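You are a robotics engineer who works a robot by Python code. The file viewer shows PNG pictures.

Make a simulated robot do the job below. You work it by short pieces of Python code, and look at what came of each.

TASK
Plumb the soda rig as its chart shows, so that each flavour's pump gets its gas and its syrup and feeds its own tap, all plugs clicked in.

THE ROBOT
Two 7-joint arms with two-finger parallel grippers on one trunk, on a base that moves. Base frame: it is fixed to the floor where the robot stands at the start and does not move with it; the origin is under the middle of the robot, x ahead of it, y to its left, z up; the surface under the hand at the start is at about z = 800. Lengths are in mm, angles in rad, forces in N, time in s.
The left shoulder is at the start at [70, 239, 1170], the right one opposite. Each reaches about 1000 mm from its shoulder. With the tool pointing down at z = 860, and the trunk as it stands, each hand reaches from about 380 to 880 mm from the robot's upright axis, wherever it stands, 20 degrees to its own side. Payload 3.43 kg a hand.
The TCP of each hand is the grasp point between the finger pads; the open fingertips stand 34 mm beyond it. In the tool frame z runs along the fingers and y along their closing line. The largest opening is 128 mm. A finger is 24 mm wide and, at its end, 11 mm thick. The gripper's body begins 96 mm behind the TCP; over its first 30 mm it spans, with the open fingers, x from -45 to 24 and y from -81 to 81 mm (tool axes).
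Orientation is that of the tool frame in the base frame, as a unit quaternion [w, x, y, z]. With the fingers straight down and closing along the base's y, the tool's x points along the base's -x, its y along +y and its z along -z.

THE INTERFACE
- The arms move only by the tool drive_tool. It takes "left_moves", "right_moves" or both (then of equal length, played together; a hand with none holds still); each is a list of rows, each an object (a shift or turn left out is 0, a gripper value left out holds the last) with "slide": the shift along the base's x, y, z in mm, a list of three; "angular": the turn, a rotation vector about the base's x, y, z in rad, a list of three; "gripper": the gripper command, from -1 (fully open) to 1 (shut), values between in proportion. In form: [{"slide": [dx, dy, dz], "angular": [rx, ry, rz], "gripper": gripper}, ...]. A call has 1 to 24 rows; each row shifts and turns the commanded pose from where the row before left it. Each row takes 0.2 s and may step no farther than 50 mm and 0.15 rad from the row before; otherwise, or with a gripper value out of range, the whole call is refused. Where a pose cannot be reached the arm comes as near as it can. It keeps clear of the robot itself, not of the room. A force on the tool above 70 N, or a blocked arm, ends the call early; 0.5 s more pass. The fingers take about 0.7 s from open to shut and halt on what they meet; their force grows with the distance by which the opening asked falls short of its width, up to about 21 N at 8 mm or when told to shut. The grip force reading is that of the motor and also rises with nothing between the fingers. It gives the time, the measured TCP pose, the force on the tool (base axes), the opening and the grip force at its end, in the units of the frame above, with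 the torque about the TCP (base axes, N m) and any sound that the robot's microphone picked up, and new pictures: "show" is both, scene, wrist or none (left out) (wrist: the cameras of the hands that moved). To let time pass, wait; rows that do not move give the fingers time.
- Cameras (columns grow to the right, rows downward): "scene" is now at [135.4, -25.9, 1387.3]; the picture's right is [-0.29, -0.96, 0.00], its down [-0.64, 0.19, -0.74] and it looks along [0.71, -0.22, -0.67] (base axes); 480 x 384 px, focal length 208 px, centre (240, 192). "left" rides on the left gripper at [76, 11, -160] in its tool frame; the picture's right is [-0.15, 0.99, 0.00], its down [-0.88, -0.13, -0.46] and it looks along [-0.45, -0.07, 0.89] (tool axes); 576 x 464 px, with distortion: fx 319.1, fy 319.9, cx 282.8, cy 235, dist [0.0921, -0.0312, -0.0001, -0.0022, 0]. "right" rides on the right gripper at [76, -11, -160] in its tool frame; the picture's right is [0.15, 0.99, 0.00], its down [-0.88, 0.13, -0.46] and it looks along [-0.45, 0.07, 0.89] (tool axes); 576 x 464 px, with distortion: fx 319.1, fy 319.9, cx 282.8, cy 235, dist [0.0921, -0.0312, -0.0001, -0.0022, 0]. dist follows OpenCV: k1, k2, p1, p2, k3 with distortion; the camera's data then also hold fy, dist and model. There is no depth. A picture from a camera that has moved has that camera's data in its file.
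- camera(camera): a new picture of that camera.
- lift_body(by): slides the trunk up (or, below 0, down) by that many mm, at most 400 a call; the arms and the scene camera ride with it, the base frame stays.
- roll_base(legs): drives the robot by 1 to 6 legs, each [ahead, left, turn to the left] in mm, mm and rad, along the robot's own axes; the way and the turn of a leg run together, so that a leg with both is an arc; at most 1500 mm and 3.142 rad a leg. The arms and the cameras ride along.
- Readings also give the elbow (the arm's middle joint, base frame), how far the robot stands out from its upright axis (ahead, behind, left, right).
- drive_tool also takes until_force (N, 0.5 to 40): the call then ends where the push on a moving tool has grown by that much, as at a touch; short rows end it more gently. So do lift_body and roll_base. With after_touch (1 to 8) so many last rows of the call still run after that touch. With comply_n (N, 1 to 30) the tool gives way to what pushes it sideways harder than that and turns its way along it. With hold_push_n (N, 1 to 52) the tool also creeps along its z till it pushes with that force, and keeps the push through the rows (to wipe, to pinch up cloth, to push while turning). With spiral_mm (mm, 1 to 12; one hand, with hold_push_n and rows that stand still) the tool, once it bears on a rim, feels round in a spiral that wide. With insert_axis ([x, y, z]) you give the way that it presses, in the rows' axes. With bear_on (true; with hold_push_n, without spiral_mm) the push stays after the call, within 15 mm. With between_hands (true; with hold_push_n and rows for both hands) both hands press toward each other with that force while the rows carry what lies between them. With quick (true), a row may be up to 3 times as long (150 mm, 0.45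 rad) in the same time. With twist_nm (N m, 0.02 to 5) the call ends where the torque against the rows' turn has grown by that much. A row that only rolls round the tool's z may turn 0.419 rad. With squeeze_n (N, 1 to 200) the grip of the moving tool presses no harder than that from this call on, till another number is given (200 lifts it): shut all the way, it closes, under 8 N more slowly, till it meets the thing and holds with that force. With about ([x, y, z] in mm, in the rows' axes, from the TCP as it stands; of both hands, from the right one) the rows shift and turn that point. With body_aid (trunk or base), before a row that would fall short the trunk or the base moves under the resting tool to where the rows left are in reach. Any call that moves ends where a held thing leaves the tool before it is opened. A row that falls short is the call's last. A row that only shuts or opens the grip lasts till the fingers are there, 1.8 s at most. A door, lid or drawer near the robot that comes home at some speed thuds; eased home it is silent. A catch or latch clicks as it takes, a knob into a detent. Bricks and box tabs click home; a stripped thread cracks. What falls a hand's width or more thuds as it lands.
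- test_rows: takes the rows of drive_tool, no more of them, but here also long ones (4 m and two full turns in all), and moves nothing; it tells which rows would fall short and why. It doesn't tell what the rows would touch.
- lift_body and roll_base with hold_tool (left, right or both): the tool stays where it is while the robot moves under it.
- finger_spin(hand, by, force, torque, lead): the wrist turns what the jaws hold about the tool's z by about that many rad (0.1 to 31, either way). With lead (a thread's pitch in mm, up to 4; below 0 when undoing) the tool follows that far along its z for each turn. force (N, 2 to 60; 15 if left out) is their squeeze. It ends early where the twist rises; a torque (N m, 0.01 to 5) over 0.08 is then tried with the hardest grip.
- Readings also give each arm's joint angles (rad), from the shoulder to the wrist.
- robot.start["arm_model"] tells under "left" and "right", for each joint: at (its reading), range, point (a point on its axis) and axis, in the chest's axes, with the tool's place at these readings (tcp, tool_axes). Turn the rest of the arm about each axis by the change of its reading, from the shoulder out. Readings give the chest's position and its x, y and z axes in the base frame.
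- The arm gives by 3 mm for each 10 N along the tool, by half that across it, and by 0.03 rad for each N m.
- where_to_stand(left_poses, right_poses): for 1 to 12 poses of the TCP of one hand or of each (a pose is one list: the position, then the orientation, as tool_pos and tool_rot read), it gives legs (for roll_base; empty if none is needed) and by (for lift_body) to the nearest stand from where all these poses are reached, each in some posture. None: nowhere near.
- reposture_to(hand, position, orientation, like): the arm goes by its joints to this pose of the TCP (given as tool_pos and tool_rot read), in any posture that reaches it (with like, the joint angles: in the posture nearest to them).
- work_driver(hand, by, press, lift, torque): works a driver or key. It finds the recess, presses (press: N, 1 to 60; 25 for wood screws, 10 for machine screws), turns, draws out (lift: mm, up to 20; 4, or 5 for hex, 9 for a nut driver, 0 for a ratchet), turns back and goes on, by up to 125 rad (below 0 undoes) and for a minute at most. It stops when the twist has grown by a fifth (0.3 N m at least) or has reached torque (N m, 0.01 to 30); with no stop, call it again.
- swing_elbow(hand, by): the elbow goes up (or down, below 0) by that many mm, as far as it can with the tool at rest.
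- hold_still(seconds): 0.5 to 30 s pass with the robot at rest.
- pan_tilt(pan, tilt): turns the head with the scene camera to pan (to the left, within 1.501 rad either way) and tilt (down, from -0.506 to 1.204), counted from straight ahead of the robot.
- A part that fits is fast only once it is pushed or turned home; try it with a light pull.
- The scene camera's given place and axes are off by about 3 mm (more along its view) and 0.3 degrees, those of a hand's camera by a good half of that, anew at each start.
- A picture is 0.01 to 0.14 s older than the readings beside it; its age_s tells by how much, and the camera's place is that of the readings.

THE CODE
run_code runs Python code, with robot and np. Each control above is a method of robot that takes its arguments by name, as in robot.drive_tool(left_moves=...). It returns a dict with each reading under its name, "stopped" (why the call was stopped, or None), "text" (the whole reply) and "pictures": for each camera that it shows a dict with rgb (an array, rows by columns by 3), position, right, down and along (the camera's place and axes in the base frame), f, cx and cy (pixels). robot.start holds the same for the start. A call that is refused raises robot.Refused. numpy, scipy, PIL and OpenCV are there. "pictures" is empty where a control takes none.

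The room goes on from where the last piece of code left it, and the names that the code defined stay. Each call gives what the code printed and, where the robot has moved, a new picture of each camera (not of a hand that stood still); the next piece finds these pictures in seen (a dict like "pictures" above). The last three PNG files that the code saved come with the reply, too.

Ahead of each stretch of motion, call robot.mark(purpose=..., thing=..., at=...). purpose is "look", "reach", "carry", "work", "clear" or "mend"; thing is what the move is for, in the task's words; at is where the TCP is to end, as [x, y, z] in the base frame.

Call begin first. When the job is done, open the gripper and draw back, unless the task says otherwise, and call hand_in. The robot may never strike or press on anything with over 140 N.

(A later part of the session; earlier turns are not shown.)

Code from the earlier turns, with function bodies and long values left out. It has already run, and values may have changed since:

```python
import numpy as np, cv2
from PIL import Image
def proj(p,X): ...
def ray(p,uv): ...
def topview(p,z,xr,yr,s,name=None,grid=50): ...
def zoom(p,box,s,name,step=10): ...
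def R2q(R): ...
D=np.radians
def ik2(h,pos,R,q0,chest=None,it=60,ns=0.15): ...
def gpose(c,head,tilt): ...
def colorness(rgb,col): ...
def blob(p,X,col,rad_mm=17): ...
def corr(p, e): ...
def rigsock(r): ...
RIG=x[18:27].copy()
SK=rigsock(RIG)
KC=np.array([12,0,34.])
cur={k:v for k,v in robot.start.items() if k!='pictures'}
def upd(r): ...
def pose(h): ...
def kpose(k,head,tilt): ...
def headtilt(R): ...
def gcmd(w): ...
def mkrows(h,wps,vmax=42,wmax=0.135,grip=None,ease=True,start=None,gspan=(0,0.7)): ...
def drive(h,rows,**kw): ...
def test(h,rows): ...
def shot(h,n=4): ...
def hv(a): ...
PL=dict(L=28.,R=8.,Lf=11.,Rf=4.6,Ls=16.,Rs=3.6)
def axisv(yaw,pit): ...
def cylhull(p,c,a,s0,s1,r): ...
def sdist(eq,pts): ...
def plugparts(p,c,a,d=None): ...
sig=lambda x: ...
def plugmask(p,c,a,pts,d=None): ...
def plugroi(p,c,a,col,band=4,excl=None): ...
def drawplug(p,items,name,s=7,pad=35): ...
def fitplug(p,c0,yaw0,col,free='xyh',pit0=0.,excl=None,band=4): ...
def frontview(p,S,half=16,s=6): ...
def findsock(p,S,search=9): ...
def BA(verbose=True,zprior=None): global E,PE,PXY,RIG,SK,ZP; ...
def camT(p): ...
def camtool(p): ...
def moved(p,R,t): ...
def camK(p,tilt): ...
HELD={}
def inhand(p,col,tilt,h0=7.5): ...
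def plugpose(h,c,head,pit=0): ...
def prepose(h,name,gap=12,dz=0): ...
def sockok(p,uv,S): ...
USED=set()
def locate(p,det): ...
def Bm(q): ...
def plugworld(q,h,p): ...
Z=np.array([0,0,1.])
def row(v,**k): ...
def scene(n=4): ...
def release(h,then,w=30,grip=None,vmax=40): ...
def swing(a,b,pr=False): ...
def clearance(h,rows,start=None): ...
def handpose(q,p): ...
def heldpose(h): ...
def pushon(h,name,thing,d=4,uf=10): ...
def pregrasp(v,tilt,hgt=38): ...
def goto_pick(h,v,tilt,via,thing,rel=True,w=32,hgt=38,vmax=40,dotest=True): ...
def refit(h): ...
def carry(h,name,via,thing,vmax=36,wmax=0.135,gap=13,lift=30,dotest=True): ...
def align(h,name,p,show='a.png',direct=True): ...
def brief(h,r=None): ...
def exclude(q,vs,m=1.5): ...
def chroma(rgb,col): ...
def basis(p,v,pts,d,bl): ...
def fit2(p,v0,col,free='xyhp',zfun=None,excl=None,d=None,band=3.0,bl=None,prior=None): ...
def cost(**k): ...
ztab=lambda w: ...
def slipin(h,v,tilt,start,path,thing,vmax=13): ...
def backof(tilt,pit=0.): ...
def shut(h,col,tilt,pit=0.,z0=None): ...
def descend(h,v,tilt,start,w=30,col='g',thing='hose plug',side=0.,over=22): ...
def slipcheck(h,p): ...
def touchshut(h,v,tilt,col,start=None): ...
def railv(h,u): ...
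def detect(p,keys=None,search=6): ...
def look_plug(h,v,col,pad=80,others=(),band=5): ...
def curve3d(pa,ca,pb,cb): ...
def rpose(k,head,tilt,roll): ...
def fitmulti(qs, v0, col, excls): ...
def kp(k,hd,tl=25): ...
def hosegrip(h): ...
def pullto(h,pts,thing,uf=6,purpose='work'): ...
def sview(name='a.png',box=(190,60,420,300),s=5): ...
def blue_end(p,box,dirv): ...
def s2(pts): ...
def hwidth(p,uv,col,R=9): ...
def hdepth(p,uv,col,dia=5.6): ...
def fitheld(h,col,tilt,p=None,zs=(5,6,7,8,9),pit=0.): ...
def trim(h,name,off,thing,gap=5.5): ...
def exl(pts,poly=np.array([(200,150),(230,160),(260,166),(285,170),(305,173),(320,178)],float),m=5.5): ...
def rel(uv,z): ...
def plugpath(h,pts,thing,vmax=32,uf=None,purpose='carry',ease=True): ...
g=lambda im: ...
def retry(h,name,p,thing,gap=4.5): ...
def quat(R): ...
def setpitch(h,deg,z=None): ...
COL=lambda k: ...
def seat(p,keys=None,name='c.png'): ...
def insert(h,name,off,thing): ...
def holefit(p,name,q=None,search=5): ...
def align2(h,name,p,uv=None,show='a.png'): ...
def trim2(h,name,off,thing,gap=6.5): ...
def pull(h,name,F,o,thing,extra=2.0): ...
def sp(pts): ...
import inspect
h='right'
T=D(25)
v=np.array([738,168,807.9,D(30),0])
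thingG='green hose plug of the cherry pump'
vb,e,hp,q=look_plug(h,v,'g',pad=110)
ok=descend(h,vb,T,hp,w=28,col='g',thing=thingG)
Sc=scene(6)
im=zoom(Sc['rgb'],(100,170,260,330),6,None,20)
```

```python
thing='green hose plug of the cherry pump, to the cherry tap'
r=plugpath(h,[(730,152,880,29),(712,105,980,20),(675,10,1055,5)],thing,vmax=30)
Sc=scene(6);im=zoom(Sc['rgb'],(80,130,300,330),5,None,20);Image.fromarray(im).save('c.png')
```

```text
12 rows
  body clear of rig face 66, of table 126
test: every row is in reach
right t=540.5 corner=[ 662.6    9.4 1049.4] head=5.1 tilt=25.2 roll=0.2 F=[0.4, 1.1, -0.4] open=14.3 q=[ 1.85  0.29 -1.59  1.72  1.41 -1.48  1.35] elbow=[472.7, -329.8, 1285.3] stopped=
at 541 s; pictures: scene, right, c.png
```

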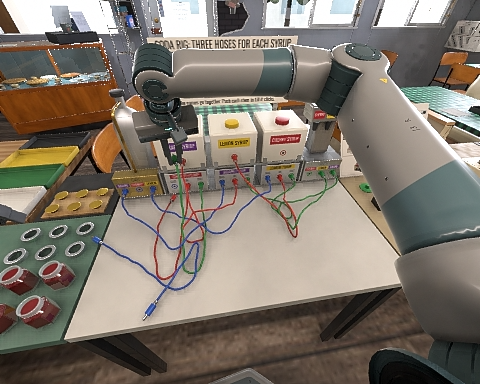

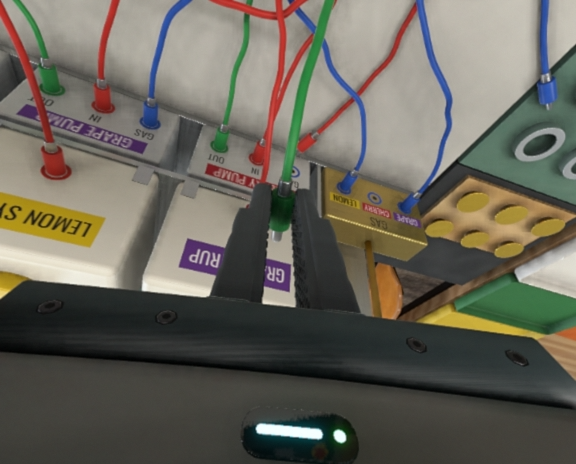

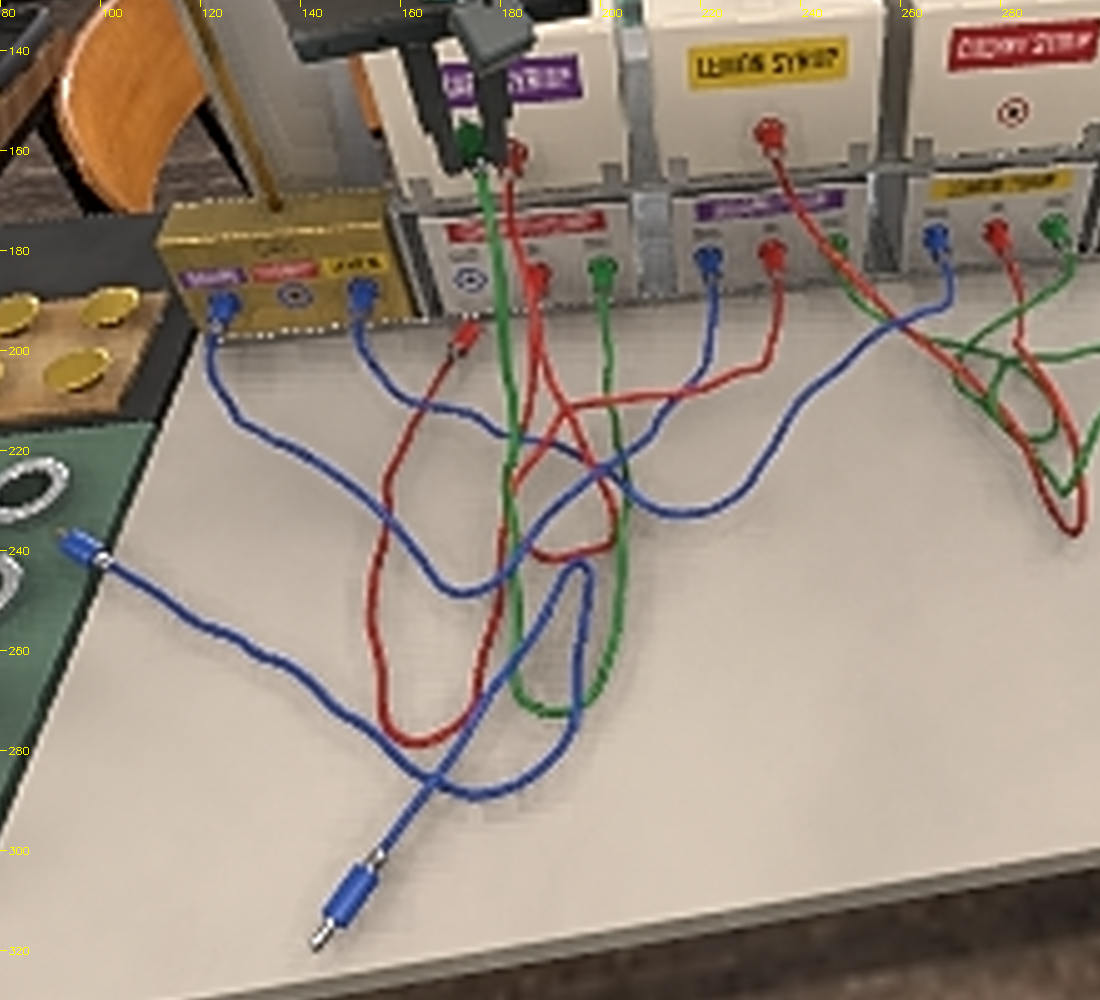

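```python
r=plugpath(h,[(640,-120,1050,-8),(620,-270,1000,-20),(630,-390,930,-22)],thing,vmax=32,uf=5)
Sc=scene(6);im=zoom(Sc['rgb'],(100,130,350,330),5,None,20);Image.fromarray(im).save('c.png')
```

```text
14 rows
  body clear of rig face 123, of table 235
test: every row is in reach
right t=558.5 corner=[ 617.2 -387.9  919.3] head=-21.9 tilt=25.0 roll=-0.1 F=[-0.4, 0.8, -0.4] open=14.4 q=[ 1.71  1.09 -1.76  2.04  1.17 -1.39  1.39] elbow=[295.4, -603.2, 1200.6] stopped=
at 559 s; pictures: scene, right, c.png
```

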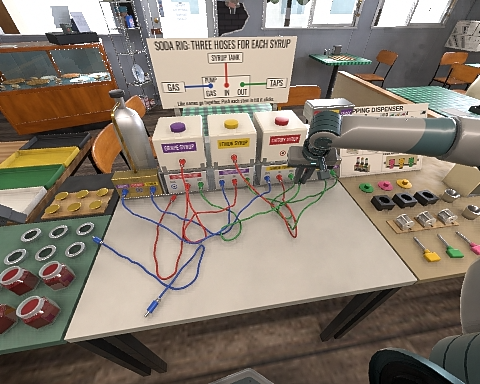

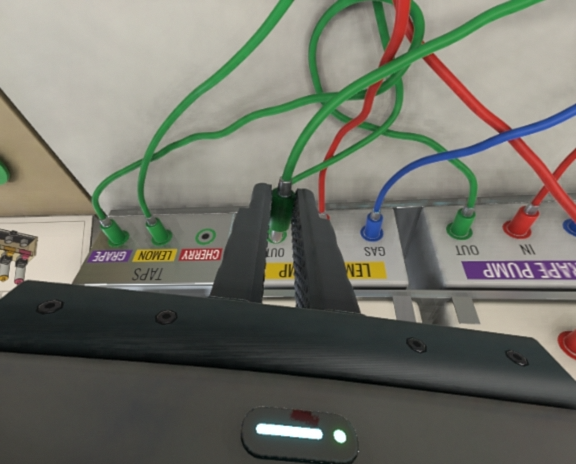

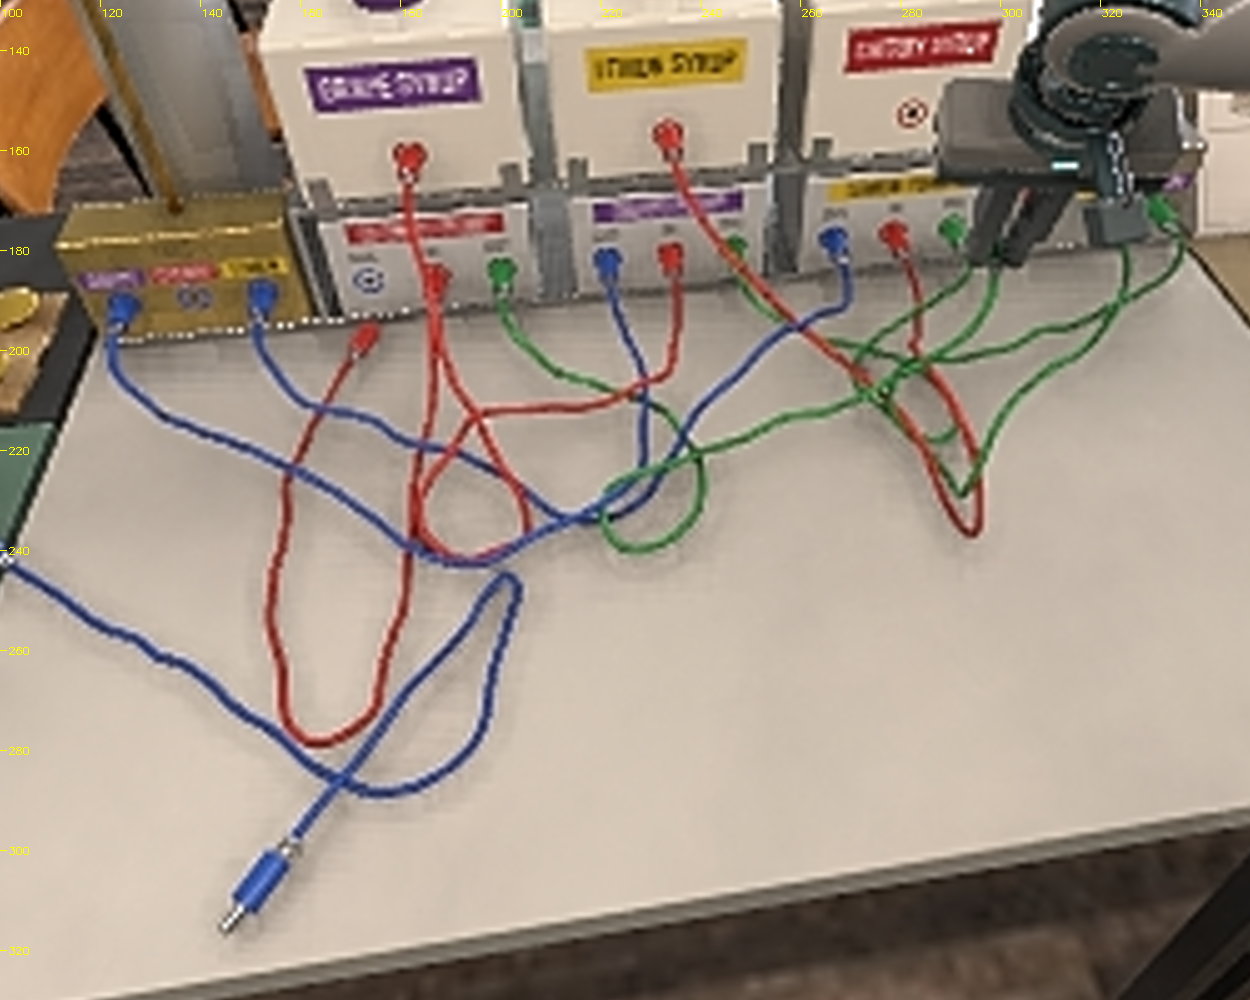

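```python
name='tap_cherry';tp=prepose(h,name,13)
rows=mkrows(h,[plugpose(h,(668,-478,878),D(-14)),tp],vmax=30,ease=False);clearance(h,rows);test(h,rows)
robot.mark(purpose='carry',thing=thing,at=[float(x) for x in tp[0]])
r=drive(h,rows,until_force=6)
p=shot(h);slipcheck(h,p);off=align2(h,name,p)
```

```text
body clear of rig face 59, of table 154
test: every row is in reach
right t=567.2 corner=[ 682.4 -506.8  843.5] head=-8.1 tilt=25.0 roll=0.0 F=[0.8, 3.0, -0.6] open=14.4 q=[ 1.55  1.16 -1.77  1.65  1.24 -1.01  0.75] elbow=[268.0, -621.9, 1166.7] stopped=
  in hand now [14.   0.4  7.7] [-3.4 19. ] was [14.3  0.7  7.7] [0.9 0.7] fit 0.2
  hole at [272.5 247.4] predicted [271.7 248.8]
  sockets {'tap_cherry': [-0.0, 0.1]} shift [-0.5  0.9 -0. ]
  tap_cherry: gap 17.1, need left -0.8, up -1.3; plug yaw -0.2 pitch 0.0
at 567 s; pictures: scene, right, c.png, a.png
```

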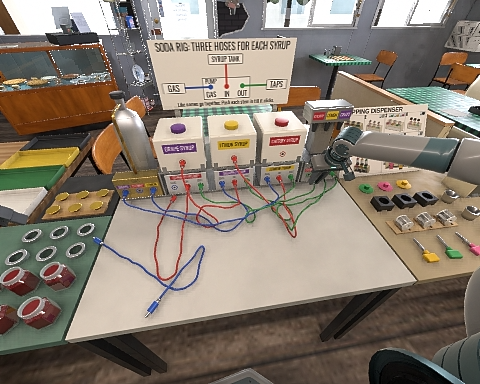

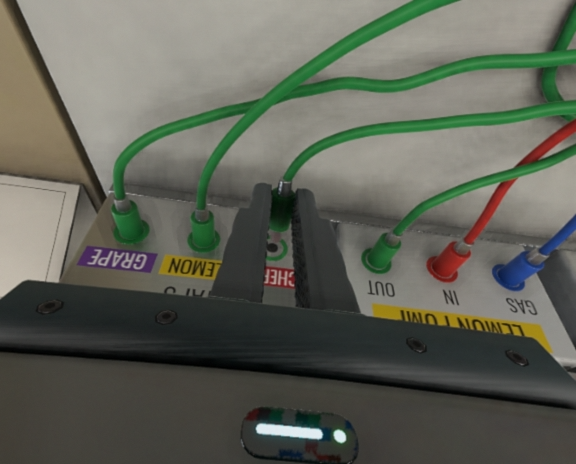

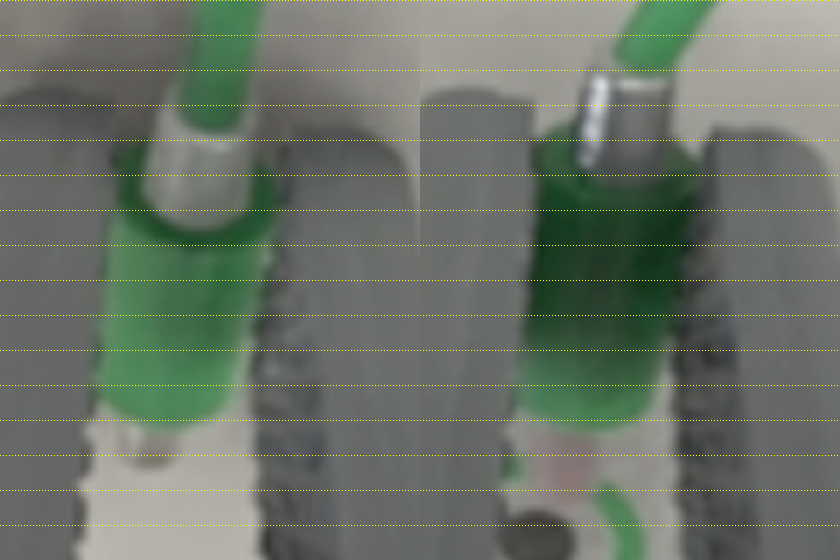

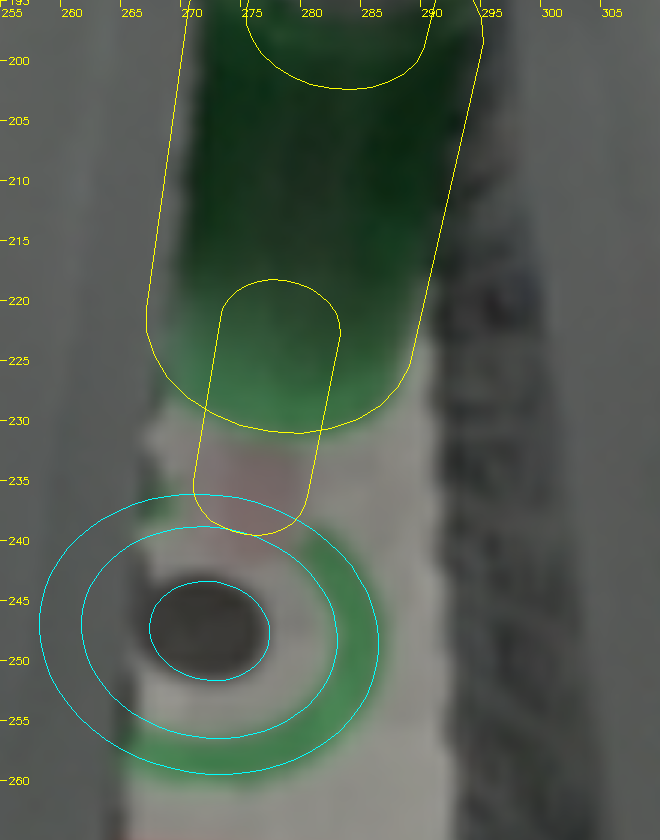

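```python
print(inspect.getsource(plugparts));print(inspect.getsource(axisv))
def prof(pic,ck,v):
    # brightness/colour profile along the plug's image axis
    a=proj(ck,v[:3]+np.array([-30,0,4]));b=proj(ck,v[:3]+np.array([34,0,4]))
    ys=np.arange(172,250,0.5);xs=a[0]+(b[0]-a[0])*(ys-a[1])/(b[1]-a[1])
    im=pic['rgb'].astype(np.float32)
    return ys,np.mean([cv2.remap(im,(xs+d).astype(np.float32)[None],ys.astype(np.float32)[None],cv2.INTER_LINEAR)[0] for d in(-1,0,1)],0)
H=HELD[h];ck0=camK(H['pic'],H['tilt']);ck=camK(p,H['tilt'])
import matplotlib
```

```text
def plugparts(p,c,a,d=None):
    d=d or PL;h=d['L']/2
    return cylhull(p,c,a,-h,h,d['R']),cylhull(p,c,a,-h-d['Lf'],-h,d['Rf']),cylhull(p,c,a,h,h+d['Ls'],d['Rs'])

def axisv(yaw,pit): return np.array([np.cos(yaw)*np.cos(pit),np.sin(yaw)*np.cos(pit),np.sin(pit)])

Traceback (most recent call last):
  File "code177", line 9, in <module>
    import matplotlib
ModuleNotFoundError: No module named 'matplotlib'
at 567 s; pictures: none, as the robot has not moved
```

```python
print(PL)
def feats(ck,x,z,pit):
    c=np.array([x,0.3,z]);a=axisv(0,pit);u=np.array([-np.sin(pit),0,np.cos(pit)]);hl=PL['L']/2
    P=[c-a*(hl+PL['Lf'])+u*PL['Rf'],c-a*hl+u*PL['R'],c-a*hl-u*PL['R'],c+a*hl+u*PL['R'],c+a*(hl+PL['Ls'])+u*PL['Rs']]
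    return np.array([proj(ck,x_)[1] for x_ in P])
print('ferrule rear top, body rear top, body rear bottom, body front top, tip top')
print(feats(ck0,14.29,7.7,0).round(1))
for pit in (5,8,10,12,15,18): print(pit,(feats(ck,14.29,7.7,D(pit))-feats(ck0,14.29,7.7,0)).round(1))
print('dx',(feats(ck,15.29,7.7,D(12))-feats(ck,14.29,7.7,D(12))).round(1),'dz',(feats(ck,14.29,8.7,D(12))-feats(ck,14.29,7.7,D(12))).round(1))
g=lambda im:(255*(im/255.)**0.6).astype(np.uint8)
box=(262,172,302,250)
Image.fromarray(np.hstack([zoom(g(H['pic']['rgb']),box,13,None,5),zoom(g(p['rgb']),box,13,None,5)])).save('a.png')
```

```text
{'L': 25.0, 'R': 7.8, 'Lf': 9.7, 'Rf': 4.8, 'Ls': 15.5, 'Rs': 3.5, 'Rh': 2.8}
ferrule rear top, body rear top, body rear bottom, body front top, tip top
[191.2 205.9 188.2 231.  239.5]
5 [-2.7 -2.  -0.3  0.6  2.4]
8 [-4.2 -3.2 -0.4  0.8  3.7]
10 [-5.2 -4.  -0.5  1.   4.5]
12 [-6.1 -4.8 -0.5  1.1  5.3]
15 [-7.5 -5.9 -0.5  1.2  6.5]
18 [-8.7 -7.  -0.4  1.3  7.6]
dx [1.2 1.1 1.1 0.9 0.8] dz [1.2 1.2 1.1 1.2 1.1]
at 567 s; pictures: a.png
```

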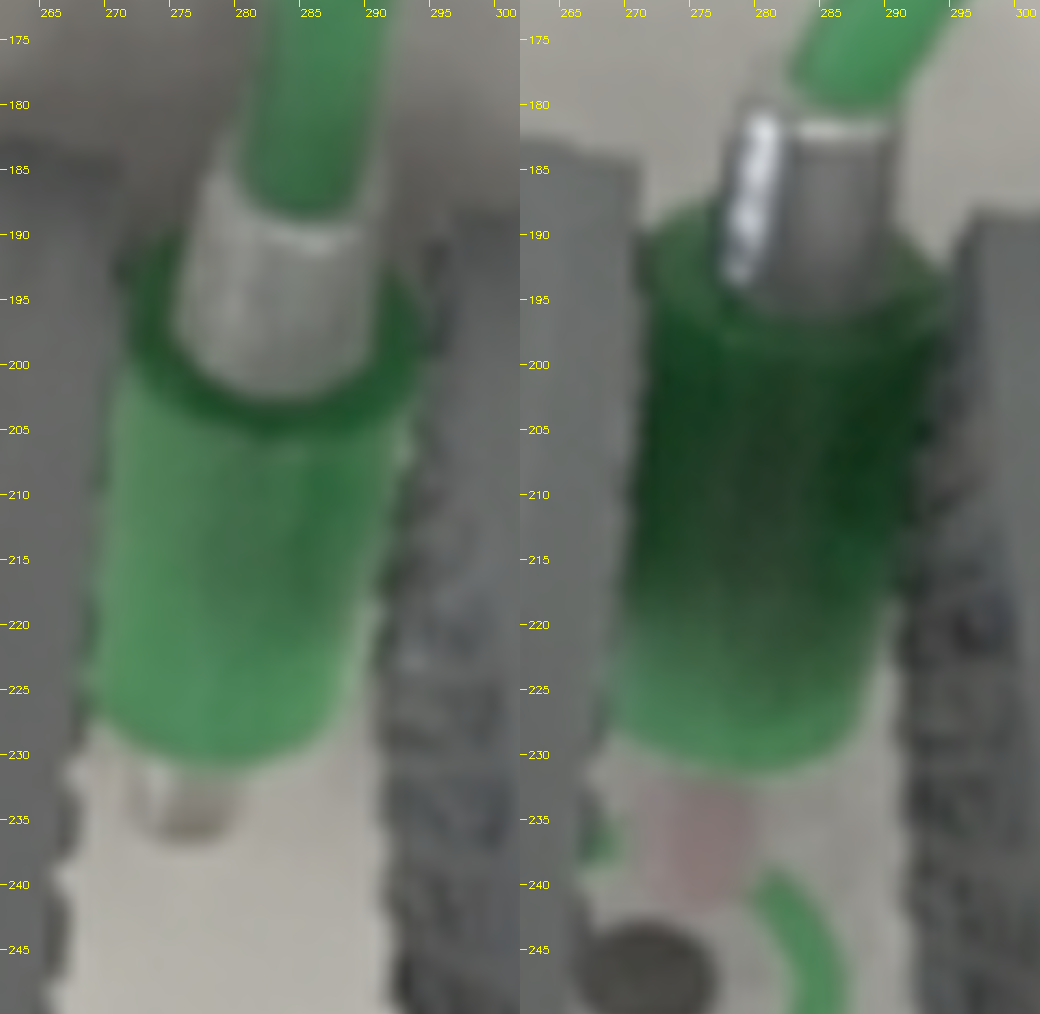

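```python
Sc=scene(8);im=zoom(Sc['rgb'],(290,90,370,190),11,None,10);Image.fromarray(im).save('a.png')
print({k:SK[k].round(1) for k in SK if 'tap' in k})
```

```text
{'tap_cherry': array([ 739.1, -516.2,  849. ]), 'tap_lemon': array([ 732. , -567.9,  849. ]), 'tap_grape': array([ 724.9, -619.5,  849. ])}
at 567 s; pictures: a.png
```

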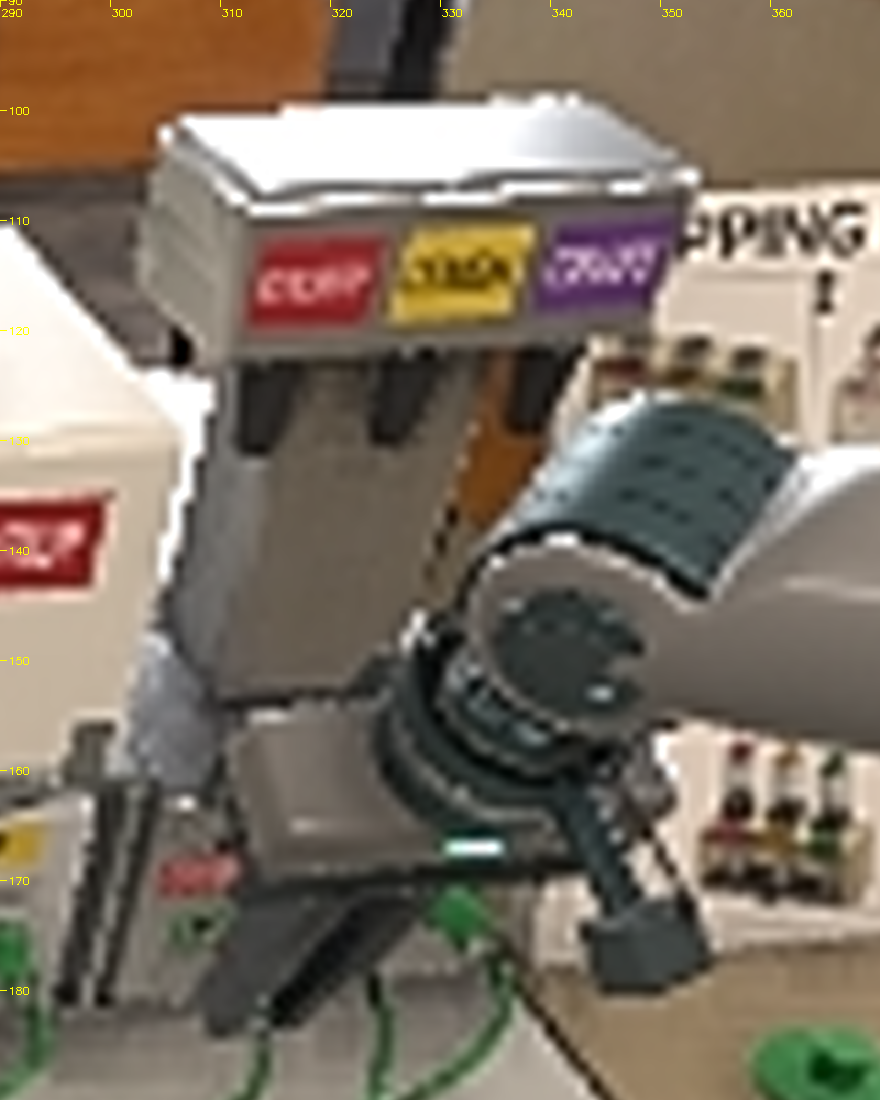

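```python
n=hv(RIG[2]);V=hv(RIG[2]+np.pi/2)
def lat(uv,S):
    d=ray(Sc,np.array(uv,float));t=((S-Sc['position'])@V)/(d@V);P=Sc['position']+t*d;return round((P-S)@n,1),round(P[2],1)
print('cherry label',lat((318.7,115.7),SK['tap_cherry']),'lemon',lat((332,114.7),SK['tap_lemon']),'grape',lat((345,114.2),SK['tap_grape']))
print('spouts',lat((313,130.5),SK['tap_cherry']),lat((325.3,130),SK['tap_lemon']),lat((337.8,128.7),SK['tap_grape']))
print('socket',lat((307.9,174.2),SK['tap_cherry']))
print('column base centre',lat((318,153.3),SK['tap_lemon']))
print(KC, cur.keys())
```

```text
cherry label (np.float64(39.7), np.float64(1089.7)) lemon (np.float64(39.5), np.float64(1090.5)) grape (np.float64(39.1), np.float64(1089.6))
spouts (np.float64(53.3), np.float64(1025.2)) (np.float64(53.3), np.float64(1023.7)) (np.float64(52.5), np.float64(1026.0))
socket (np.float64(3.4), np.float64(846.8))
column base centre (np.float64(56.3), np.float64(914.8))
[12.  0. 34.] dict_keys(['stopped', 'text', 'time_s', 'left_tool_pos', 'left_tool_rot', 'left_ft_force', 'left_torque', 'left_opening', 'left_gripper_force', 'left_joint angles', 'left_elbow', 'right_tool_pos', 'right_tool_rot', 'right_ft_force', 'right_torque', 'right_opening', 'right_gripper_force', 'right_joint angles', 'right_elbow', 'trunk travel left (down, up)', 'robot x, y, heading', 'stands out', 'chest position', 'chest axes', 'head pan, tilt', 'arm_model', "left joints allow a turn about the tool's z of", 'stopped in row 6 (left hand)', 'left_mean force', 'right_mean force', 'heard', "right joints allow a turn about the tool's z of", 'stopped in row 5 (right hand)', 'stopped in row 10 (right hand)', 'a touch in row 4; it went on from row 6', 'stopped in row 11 (right hand)', 'a touch in row 4; it went on from row 5', 'a touch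 in row 5; it went on from row 6', 'stopped in row 5 (left hand)', 'stopped in row 2 (right hand)', 'stopped in row 6 (right hand)', 'stopped in row 9 (left hand)', 'stopped in row 10 (left hand)', 'a touch in row 3; it went on from row 5'])
at 567 s; pictures: none, as the robot has not moved
```

```python
H['pic']=p;H['v']=np.array([13.95,0.2,7.4,0,D(14.5)]);H['v2']=H['v'].copy()
off=align2(h,name,p)
q=locate(p,{**detect(p),name:holefit(p,name)[0]});st=handpose(q,p)
tp=plugpose(h,SK[name]-n*(28+6.5)-Z*0.7,RIG[2],D(1.5))
rows=mkrows(h,[tp],vmax=6,wmax=0.06,start=st,ease=False);clearance(h,rows);test(h,rows)
robot.mark(purpose='carry',thing=thing,at=[float(x) for x in tp[0]]);drive(h,rows)
p=shot(h);off=align2(h,name,p,show='c.png')
Image.fromarray(np.hstack([zoom(g(H['pic']['rgb']),box,13,None,5),zoom(g(p['rgb']),box,13,None,5)])).save('a.png')
```

```text
hole at [272.3 247.8] predicted [271.7 248.8]
  sockets {'tap_cherry': [-0.0, 0.1]} shift [-0.4  0.6 -0. ]
  tap_cherry: gap 18.5, need left -0.9, up -7.8; plug yaw -0.2 pitch 14.5
  sockets {'tap_cherry': [-0.0, 0.1]} shift [-0.4  0.6 -0. ]
  body clear of rig face 19, of table 160
test: every row is in reach
right t=568.6 corner=[ 690.1 -509.7  844.4] head=-7.8 tilt=12.0 roll=0.1 F=[-0.7, 3.2, -0.4] open=14.4 q=[ 1.57  1.02 -1.75  1.38  1.5  -1.21  0.52] elbow=[322.1, -587.6, 1171.7] stopped=
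  sockets {'tap_cherry': [0.1, -0.1]} shift [ 1.1 -1.3  0.1]
  tap_cherry: gap 6.6, need left -0.4, up -0.8; plug yaw 0.0 pitch 1.4
at 569 s; pictures: scene, right, c.png, a.png
```

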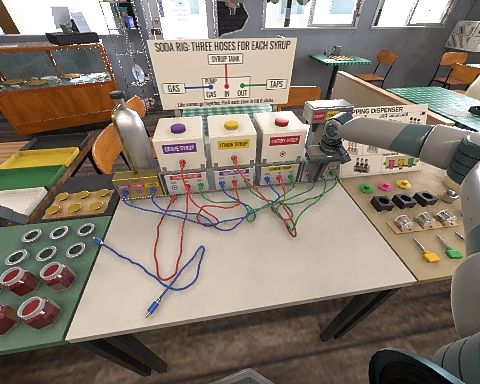

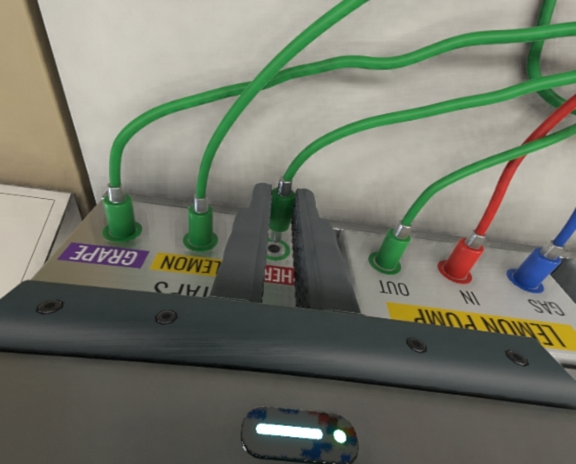

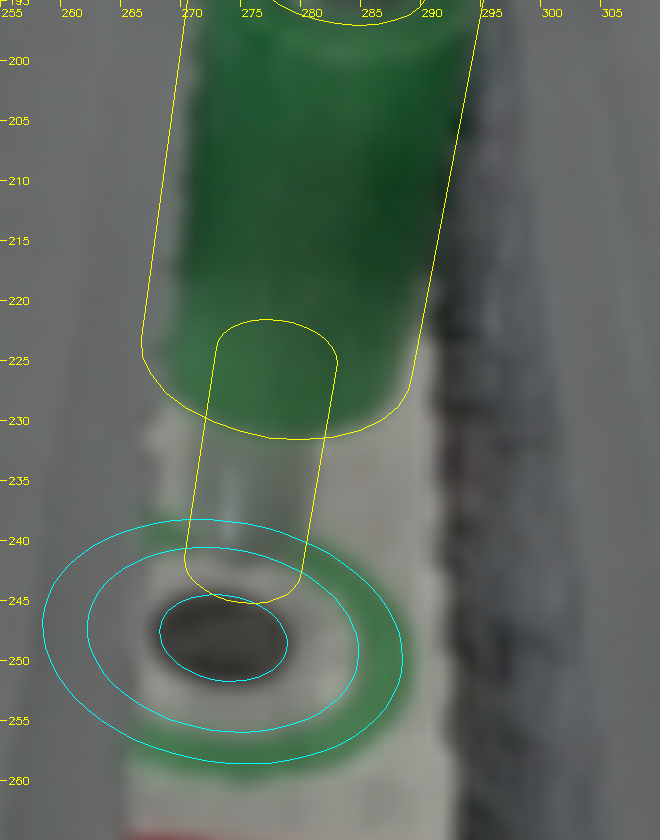

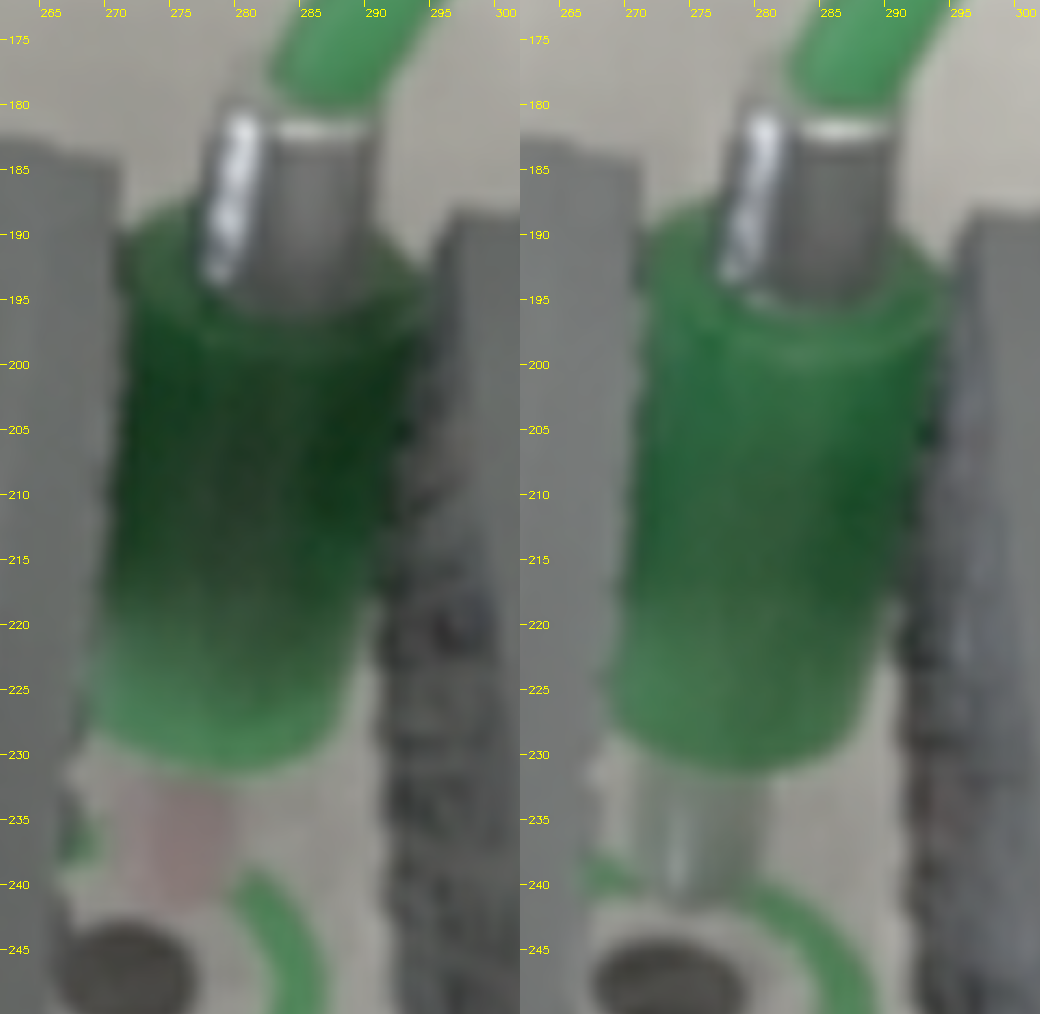

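```python
def insert2(h,name,off,thing,lean=0.):
    n=hv(RIG[2]);V=hv(RIG[2]+np.pi/2);p0,R0=pose(h);c,_=heldpose(h)
    robot.mark(purpose='work',thing=thing,at=[float(x) for x in p0+n*(off[0]+15.7)+V*off[1]+Z*off[2]])
    lat=V*off[1]+Z*off[2];d1=max(off[0]-4,0);k1=max(2,int(np.ceil(np.hypot(d1,np.linalg.norm(lat))/4.9)))
    rows=[row((n*d1+lat)/k1)]*k1;rest=off[0]-d1+16+7.5;k=int(np.ceil(rest/3.6));dep=-(off[0]-d1);arm=p0-c;a0=0
    for i in range(k):
        dep+=rest/k;a=lean*np.clip((dep-4)/11,0,1);rv=-V*(a-a0);R=cv2.Rodrigues(rv)[0];na=R@arm
        rows.append({'slide':[float(x) for x in n*rest/k+na-arm+Z*(0.7*(a-a0)/max(lean,1e-6))],'angular':[float(x) for x in rv]});arm=na;a0=a
    clearance(h,rows[:-2])
    r=drive(h,rows,until_force=20);heard=r.get('heard')
    p=shot(h);o,_,_=align(h,name,p);F=-np.array(cur[h+'_ft_force'])@n
    print('  heard',heard,'push',round(F,1))
    if not(heard and 'snap' in heard and o[0]<-12.3): print('NOT SEATED?');return False
    return pull(h,name,F,o,thing,extra=2.5)
Rt=cv2.Rodrigues(-V*0.1)[0];print('nose up check',(Rt@n)[2])
assert (Rt@n)[2]>0
ok=insert2(h,name,off,thing,lean=D(6));print(ok,len(USED))
```

```text
nose up check 0.09983341664682815
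  body clear of rig face 11, of table 162
right t=571.1 corner=[ 708.9 -511.5  842.8] head=-8.0 tilt=16.2 roll=0.5 F=[2.7, -0.1, 2.9] open=14.4 q=[ 1.55  1.03 -1.73  1.38  1.45 -1.14  0.54] elbow=[318.8, -587.9, 1165.7] stopped=stopped in row 10 (right hand): the force on the tool changed by as much as was asked; the
  sockets {} shift [0. 0. 0.]
  tap_cherry: gap -11.6, need left 0.8, up -1.8; plug yaw -0.2 pitch 5.6
  heard None push -2.7
NOT SEATED?
False 14
at 571 s; pictures: scene, right, a.png
```

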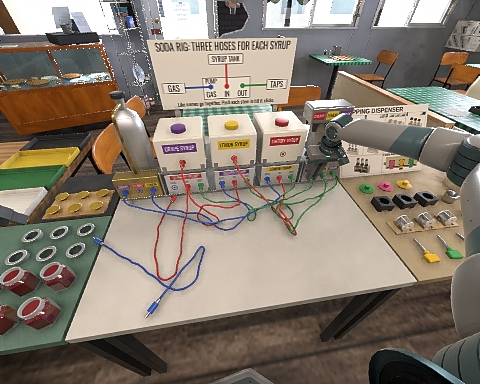

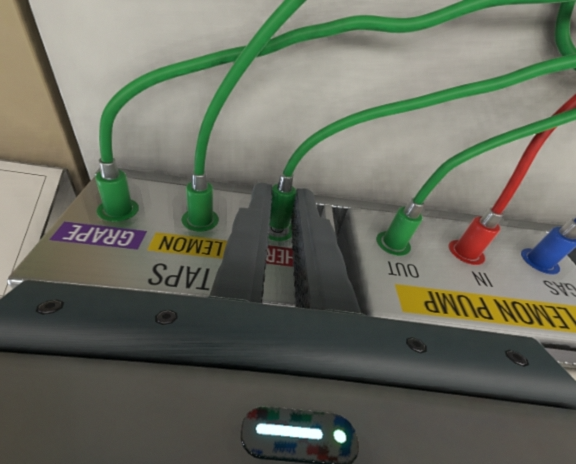

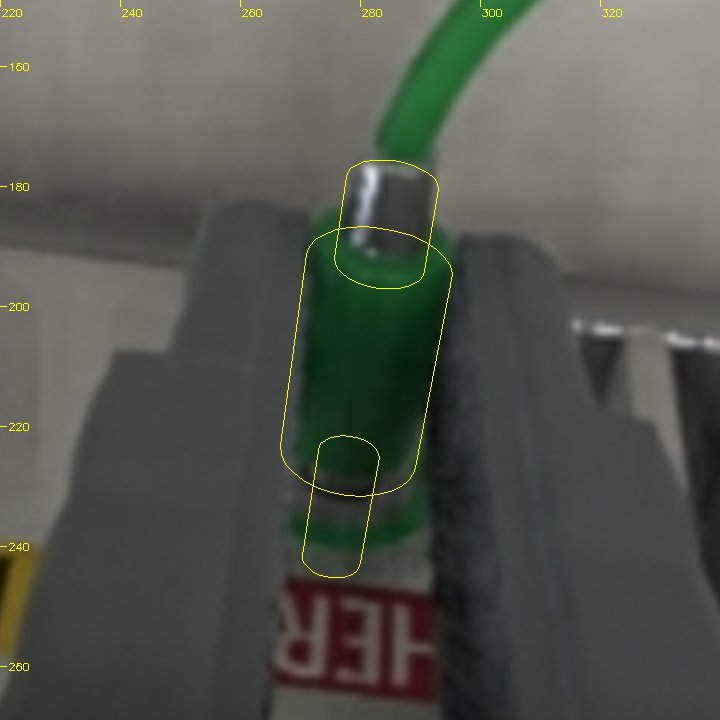

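```python
robot.mark(purpose='mend',thing='green hose plug half in the cherry tap socket: grip anew',at=[float(x) for x in pose(h)[0]])
r=drive(h,[{'gripper':gcmd(29)}])
p=shot(h);q=locate(p,detect(p))
im=zoom(g(p['rgb']),(240,150,330,260),9,None,10)
for P_,_ in plugparts(q,SK[name]-n*20,n): cv2.polylines(im,[((P_-(240,150))*9).round().astype(np.int32)],True,(255,255,0),1)
Image.fromarray(im).save('a.png');print(r.get('heard'))
```

```text
right t=572.4 corner=[ 707.  -511.5  840. ] head=-8.0 tilt=16.2 roll=0.5 F=[0.6, 0.0, -0.1] open=29.6 q=[ 1.54  1.03 -1.73  1.39  1.45 -1.14  0.54] elbow=[316.2, -589.5, 1166.6] stopped=
  sockets {} shift [0. 0. 0.]
None
at 573 s; pictures: scene, right, a.png
```

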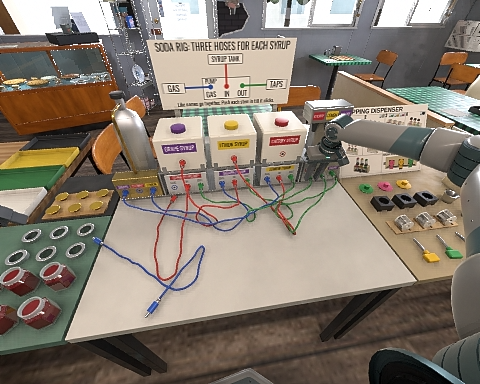

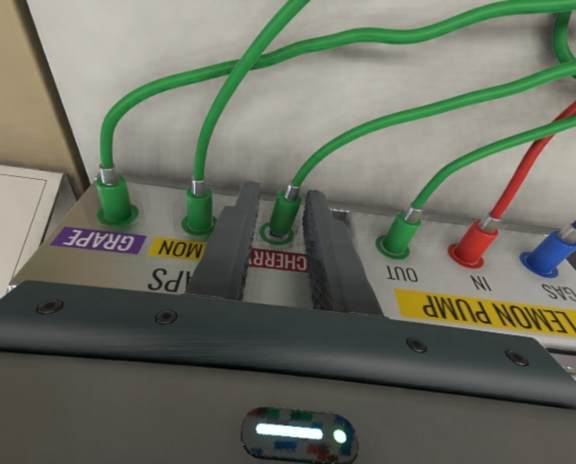

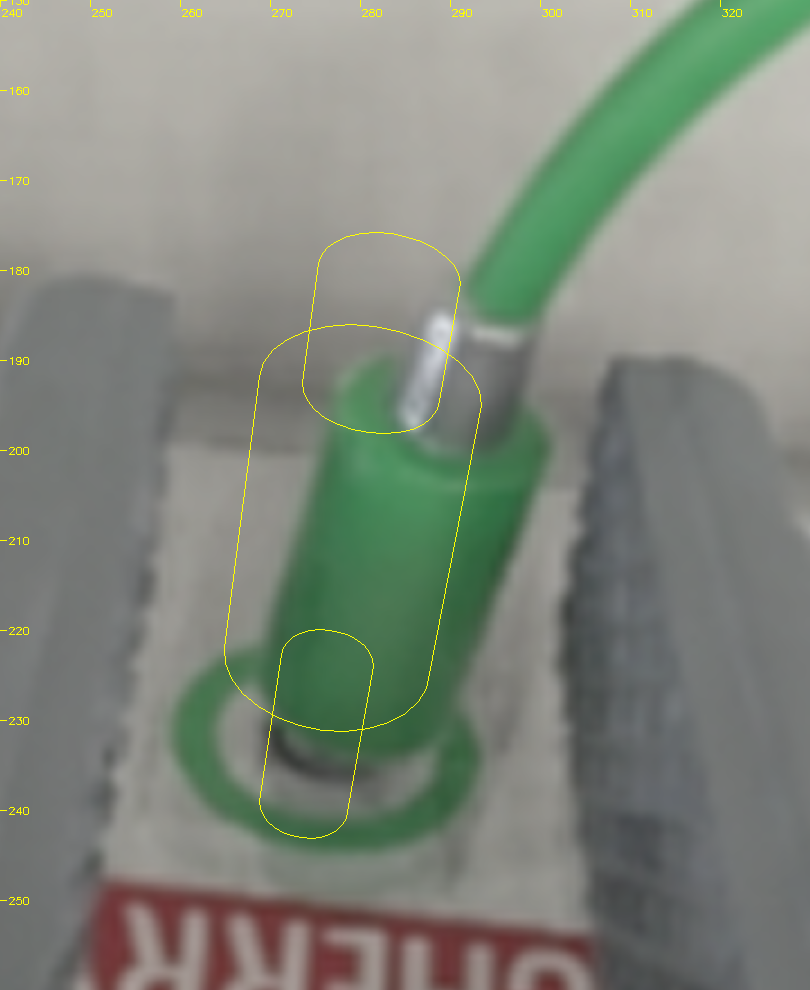

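```python
q=locate(p,{name:np.array([276.1,232.6])})
best=[]
from itertools import product
for pit in (-9,-6,-3,0,3,6):
    v0=np.r_[SK[name]-n*20+V*3-Z*20*np.sin(D(pit)),RIG[2]-D(8),D(pit)]
    v1,e=fit2(q,v0,'g',free='xy',band=1.5)
    for yaw in (-5,-8,-11):
        v2=v1.copy();v2[3]=RIG[2]+D(yaw);v2,e=fit2(q,v2,'g',free='xy',band=1.5)
        a=axisv(v2[3],v2[4]);t=((SK[name]-v2[:3])@n)/(a@n);m=v2[:3]+a*t-SK[name]
        print(pit,yaw,'centre-to-mouth',round(t,1),'mouth offset left/up',round(m@V,1),round(m[2],1),'fit',round(e,3));best.append((e,v2))
im=zoom(g(p['rgb']),(240,150,330,260),9,None,10)
v2=min(best,key=lambda x:x[0])[1]
for P_,_ in plugparts(q,v2[:3],axisv(v2[3],v2[4])): cv2.polylines(im,[((P_-(240,150))*9).round().astype(np.int32)],True,(255,255,0),1)
t=np.linspace(0,2*np.pi,60)
for r_ in(3.9,8.3,11): cv2.polylines(im,[((proj(q,SK[name]+r_*(np.outer(np.cos(t),V)+np.outer(np.sin(t),Z)))-(240,150))*9).round().astype(np.int32)],True,(0,255,255),1)
Image.fromarray(im).save('a.png')
```

```text
sockets {'tap_cherry': [-0.0, -0.1]} shift [-0.6 -0.7 -0. ]
-9 -5 centre-to-mouth 25.4 mouth offset left/up 1.9 -0.8 fit 0.203
-9 -8 centre-to-mouth 25.6 mouth offset left/up -0.1 -0.9 fit 0.172
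-9 -11 centre-to-mouth 25.8 mouth offset left/up -2.5 -0.9 fit 0.174
-6 -5 centre-to-mouth 23.3 mouth offset left/up 2.0 -0.3 fit 0.213
-6 -8 centre-to-mouth 23.6 mouth offset left/up 0.2 -0.4 fit 0.173
-6 -11 centre-to-mouth 23.8 mouth offset left/up -2.0 -0.4 fit 0.171
-3 -5 centre-to-mouth 21.5 mouth offset left/up 2.1 -0.1 fit 0.217
-3 -8 centre-to-mouth 21.8 mouth offset left/up 0.5 -0.1 fit 0.169
-3 -11 centre-to-mouth 22.0 mouth offset left/up -1.5 -0.1 fit 0.159
0 -5 centre-to-mouth 19.8 mouth offset left/up 2.2 0.0 fit 0.214
0 -8 centre-to-mouth 20.2 mouth offset left/up 0.8 0.0 fit 0.166
0 -11 centre-to-mouth 20.4 mouth offset left/up -1.0 0.0 fit 0.145
3 -5 centre-to-mouth 18.5 mouth offset left/up 2.4 -0.1 fit 0.211
3 -8 centre-to-mouth 18.7 mouth offset left/up 1.0 -0.1 fit 0.157
3 -11 centre-to-mouth 18.9 mouth offset left/up -0.6 -0.1 fit 0.131
6 -5 centre-to-mouth 17.2 mouth offset left/up 2.6 -0.3 fit 0.214
6 -8 centre-to-mouth 17.4 mouth offset left/up 1.3 -0.3 fit 0.159
6 -11 centre-to-mouth 17.6 mouth offset left/up -0.2 -0.2 fit 0.12
at 573 s; pictures: a.png
```

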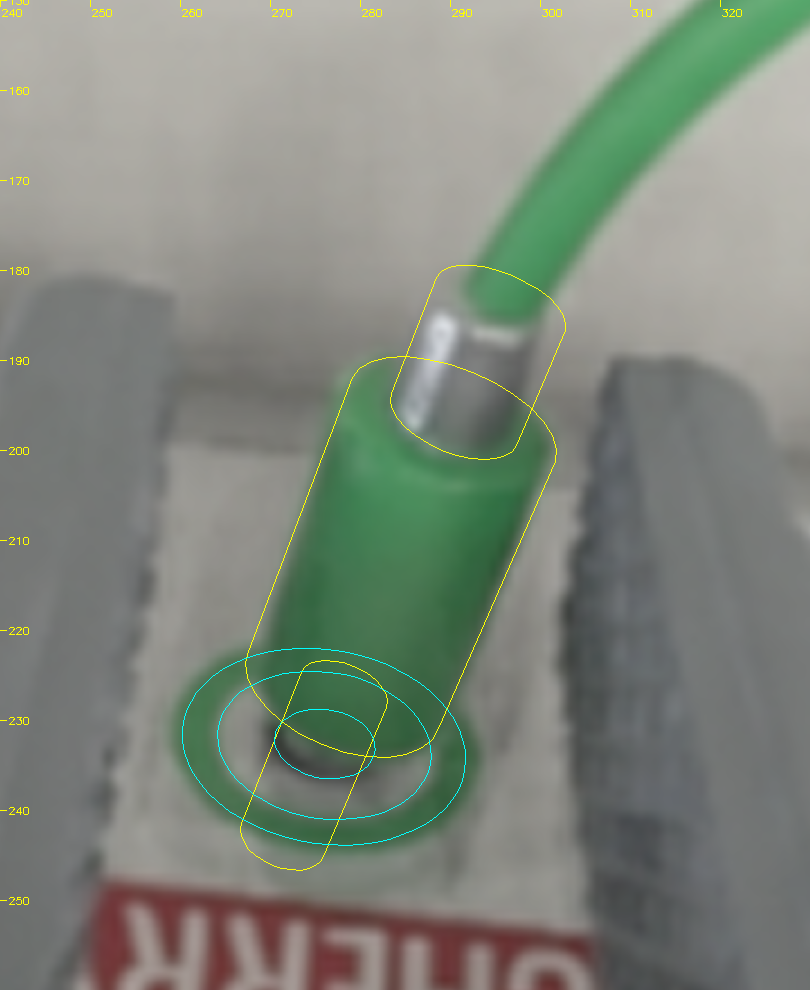

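```python
st=handpose(q,p);T=D(29)
c=SK[name]-n*19.3-Z*1.2+V*0.6
tp=kpose(c-n*14.5-Z*10,RIG[2],T)
rows=mkrows(h,[tp],vmax=5,wmax=0.07,start=st,ease=False);clearance(h,rows);test(h,rows);print(len(rows),np.sum([r_['slide'] for r_ in rows],0))
robot.mark(purpose='mend',thing='green hose plug half in the cherry tap socket: grip anew',at=[float(x) for x in tp[0]])
r=drive(h,rows)
p=shot(h);q=locate(p,detect(p))
im=zoom(g(p['rgb']),(240,160,330,260),9,None,10)
t=np.linspace(0,2*np.pi,60)
for r_ in(3.9,8.3,11): cv2.polylines(im,[((proj(q,SK[name]+r_*(np.outer(np.cos(t),V)+np.outer(np.sin(t),Z)))-(240,160))*9).round().astype(np.int32)],True,(0,255,255),1)
ck=camK(p,T)
for P_,_ in plugparts(ck,np.array([14.5,0,10]),axisv(0,D(3))): cv2.polylines(im,[((P_-(240,160))*9).round().astype(np.int32)],True,(255,255,0),1)
Image.fromarray(im).save('a.png')
```

```text
body clear of rig face 22, of table 144
test: every row is in reach
4 [-8.16299233  1.4947868  -3.87438008]
right t=575.6 corner=[ 708.4 -510.3  836.5] head=-7.6 tilt=29.1 roll=0.1 F=[0.1, 0.7, -0.3] open=29.6 q=[ 1.5   1.14 -1.73  1.61  1.18 -0.95  0.75] elbow=[275.2, -615.5, 1159.8] stopped=
  sockets {} shift [0. 0. 0.]
at 576 s; pictures: scene, right, a.png
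```

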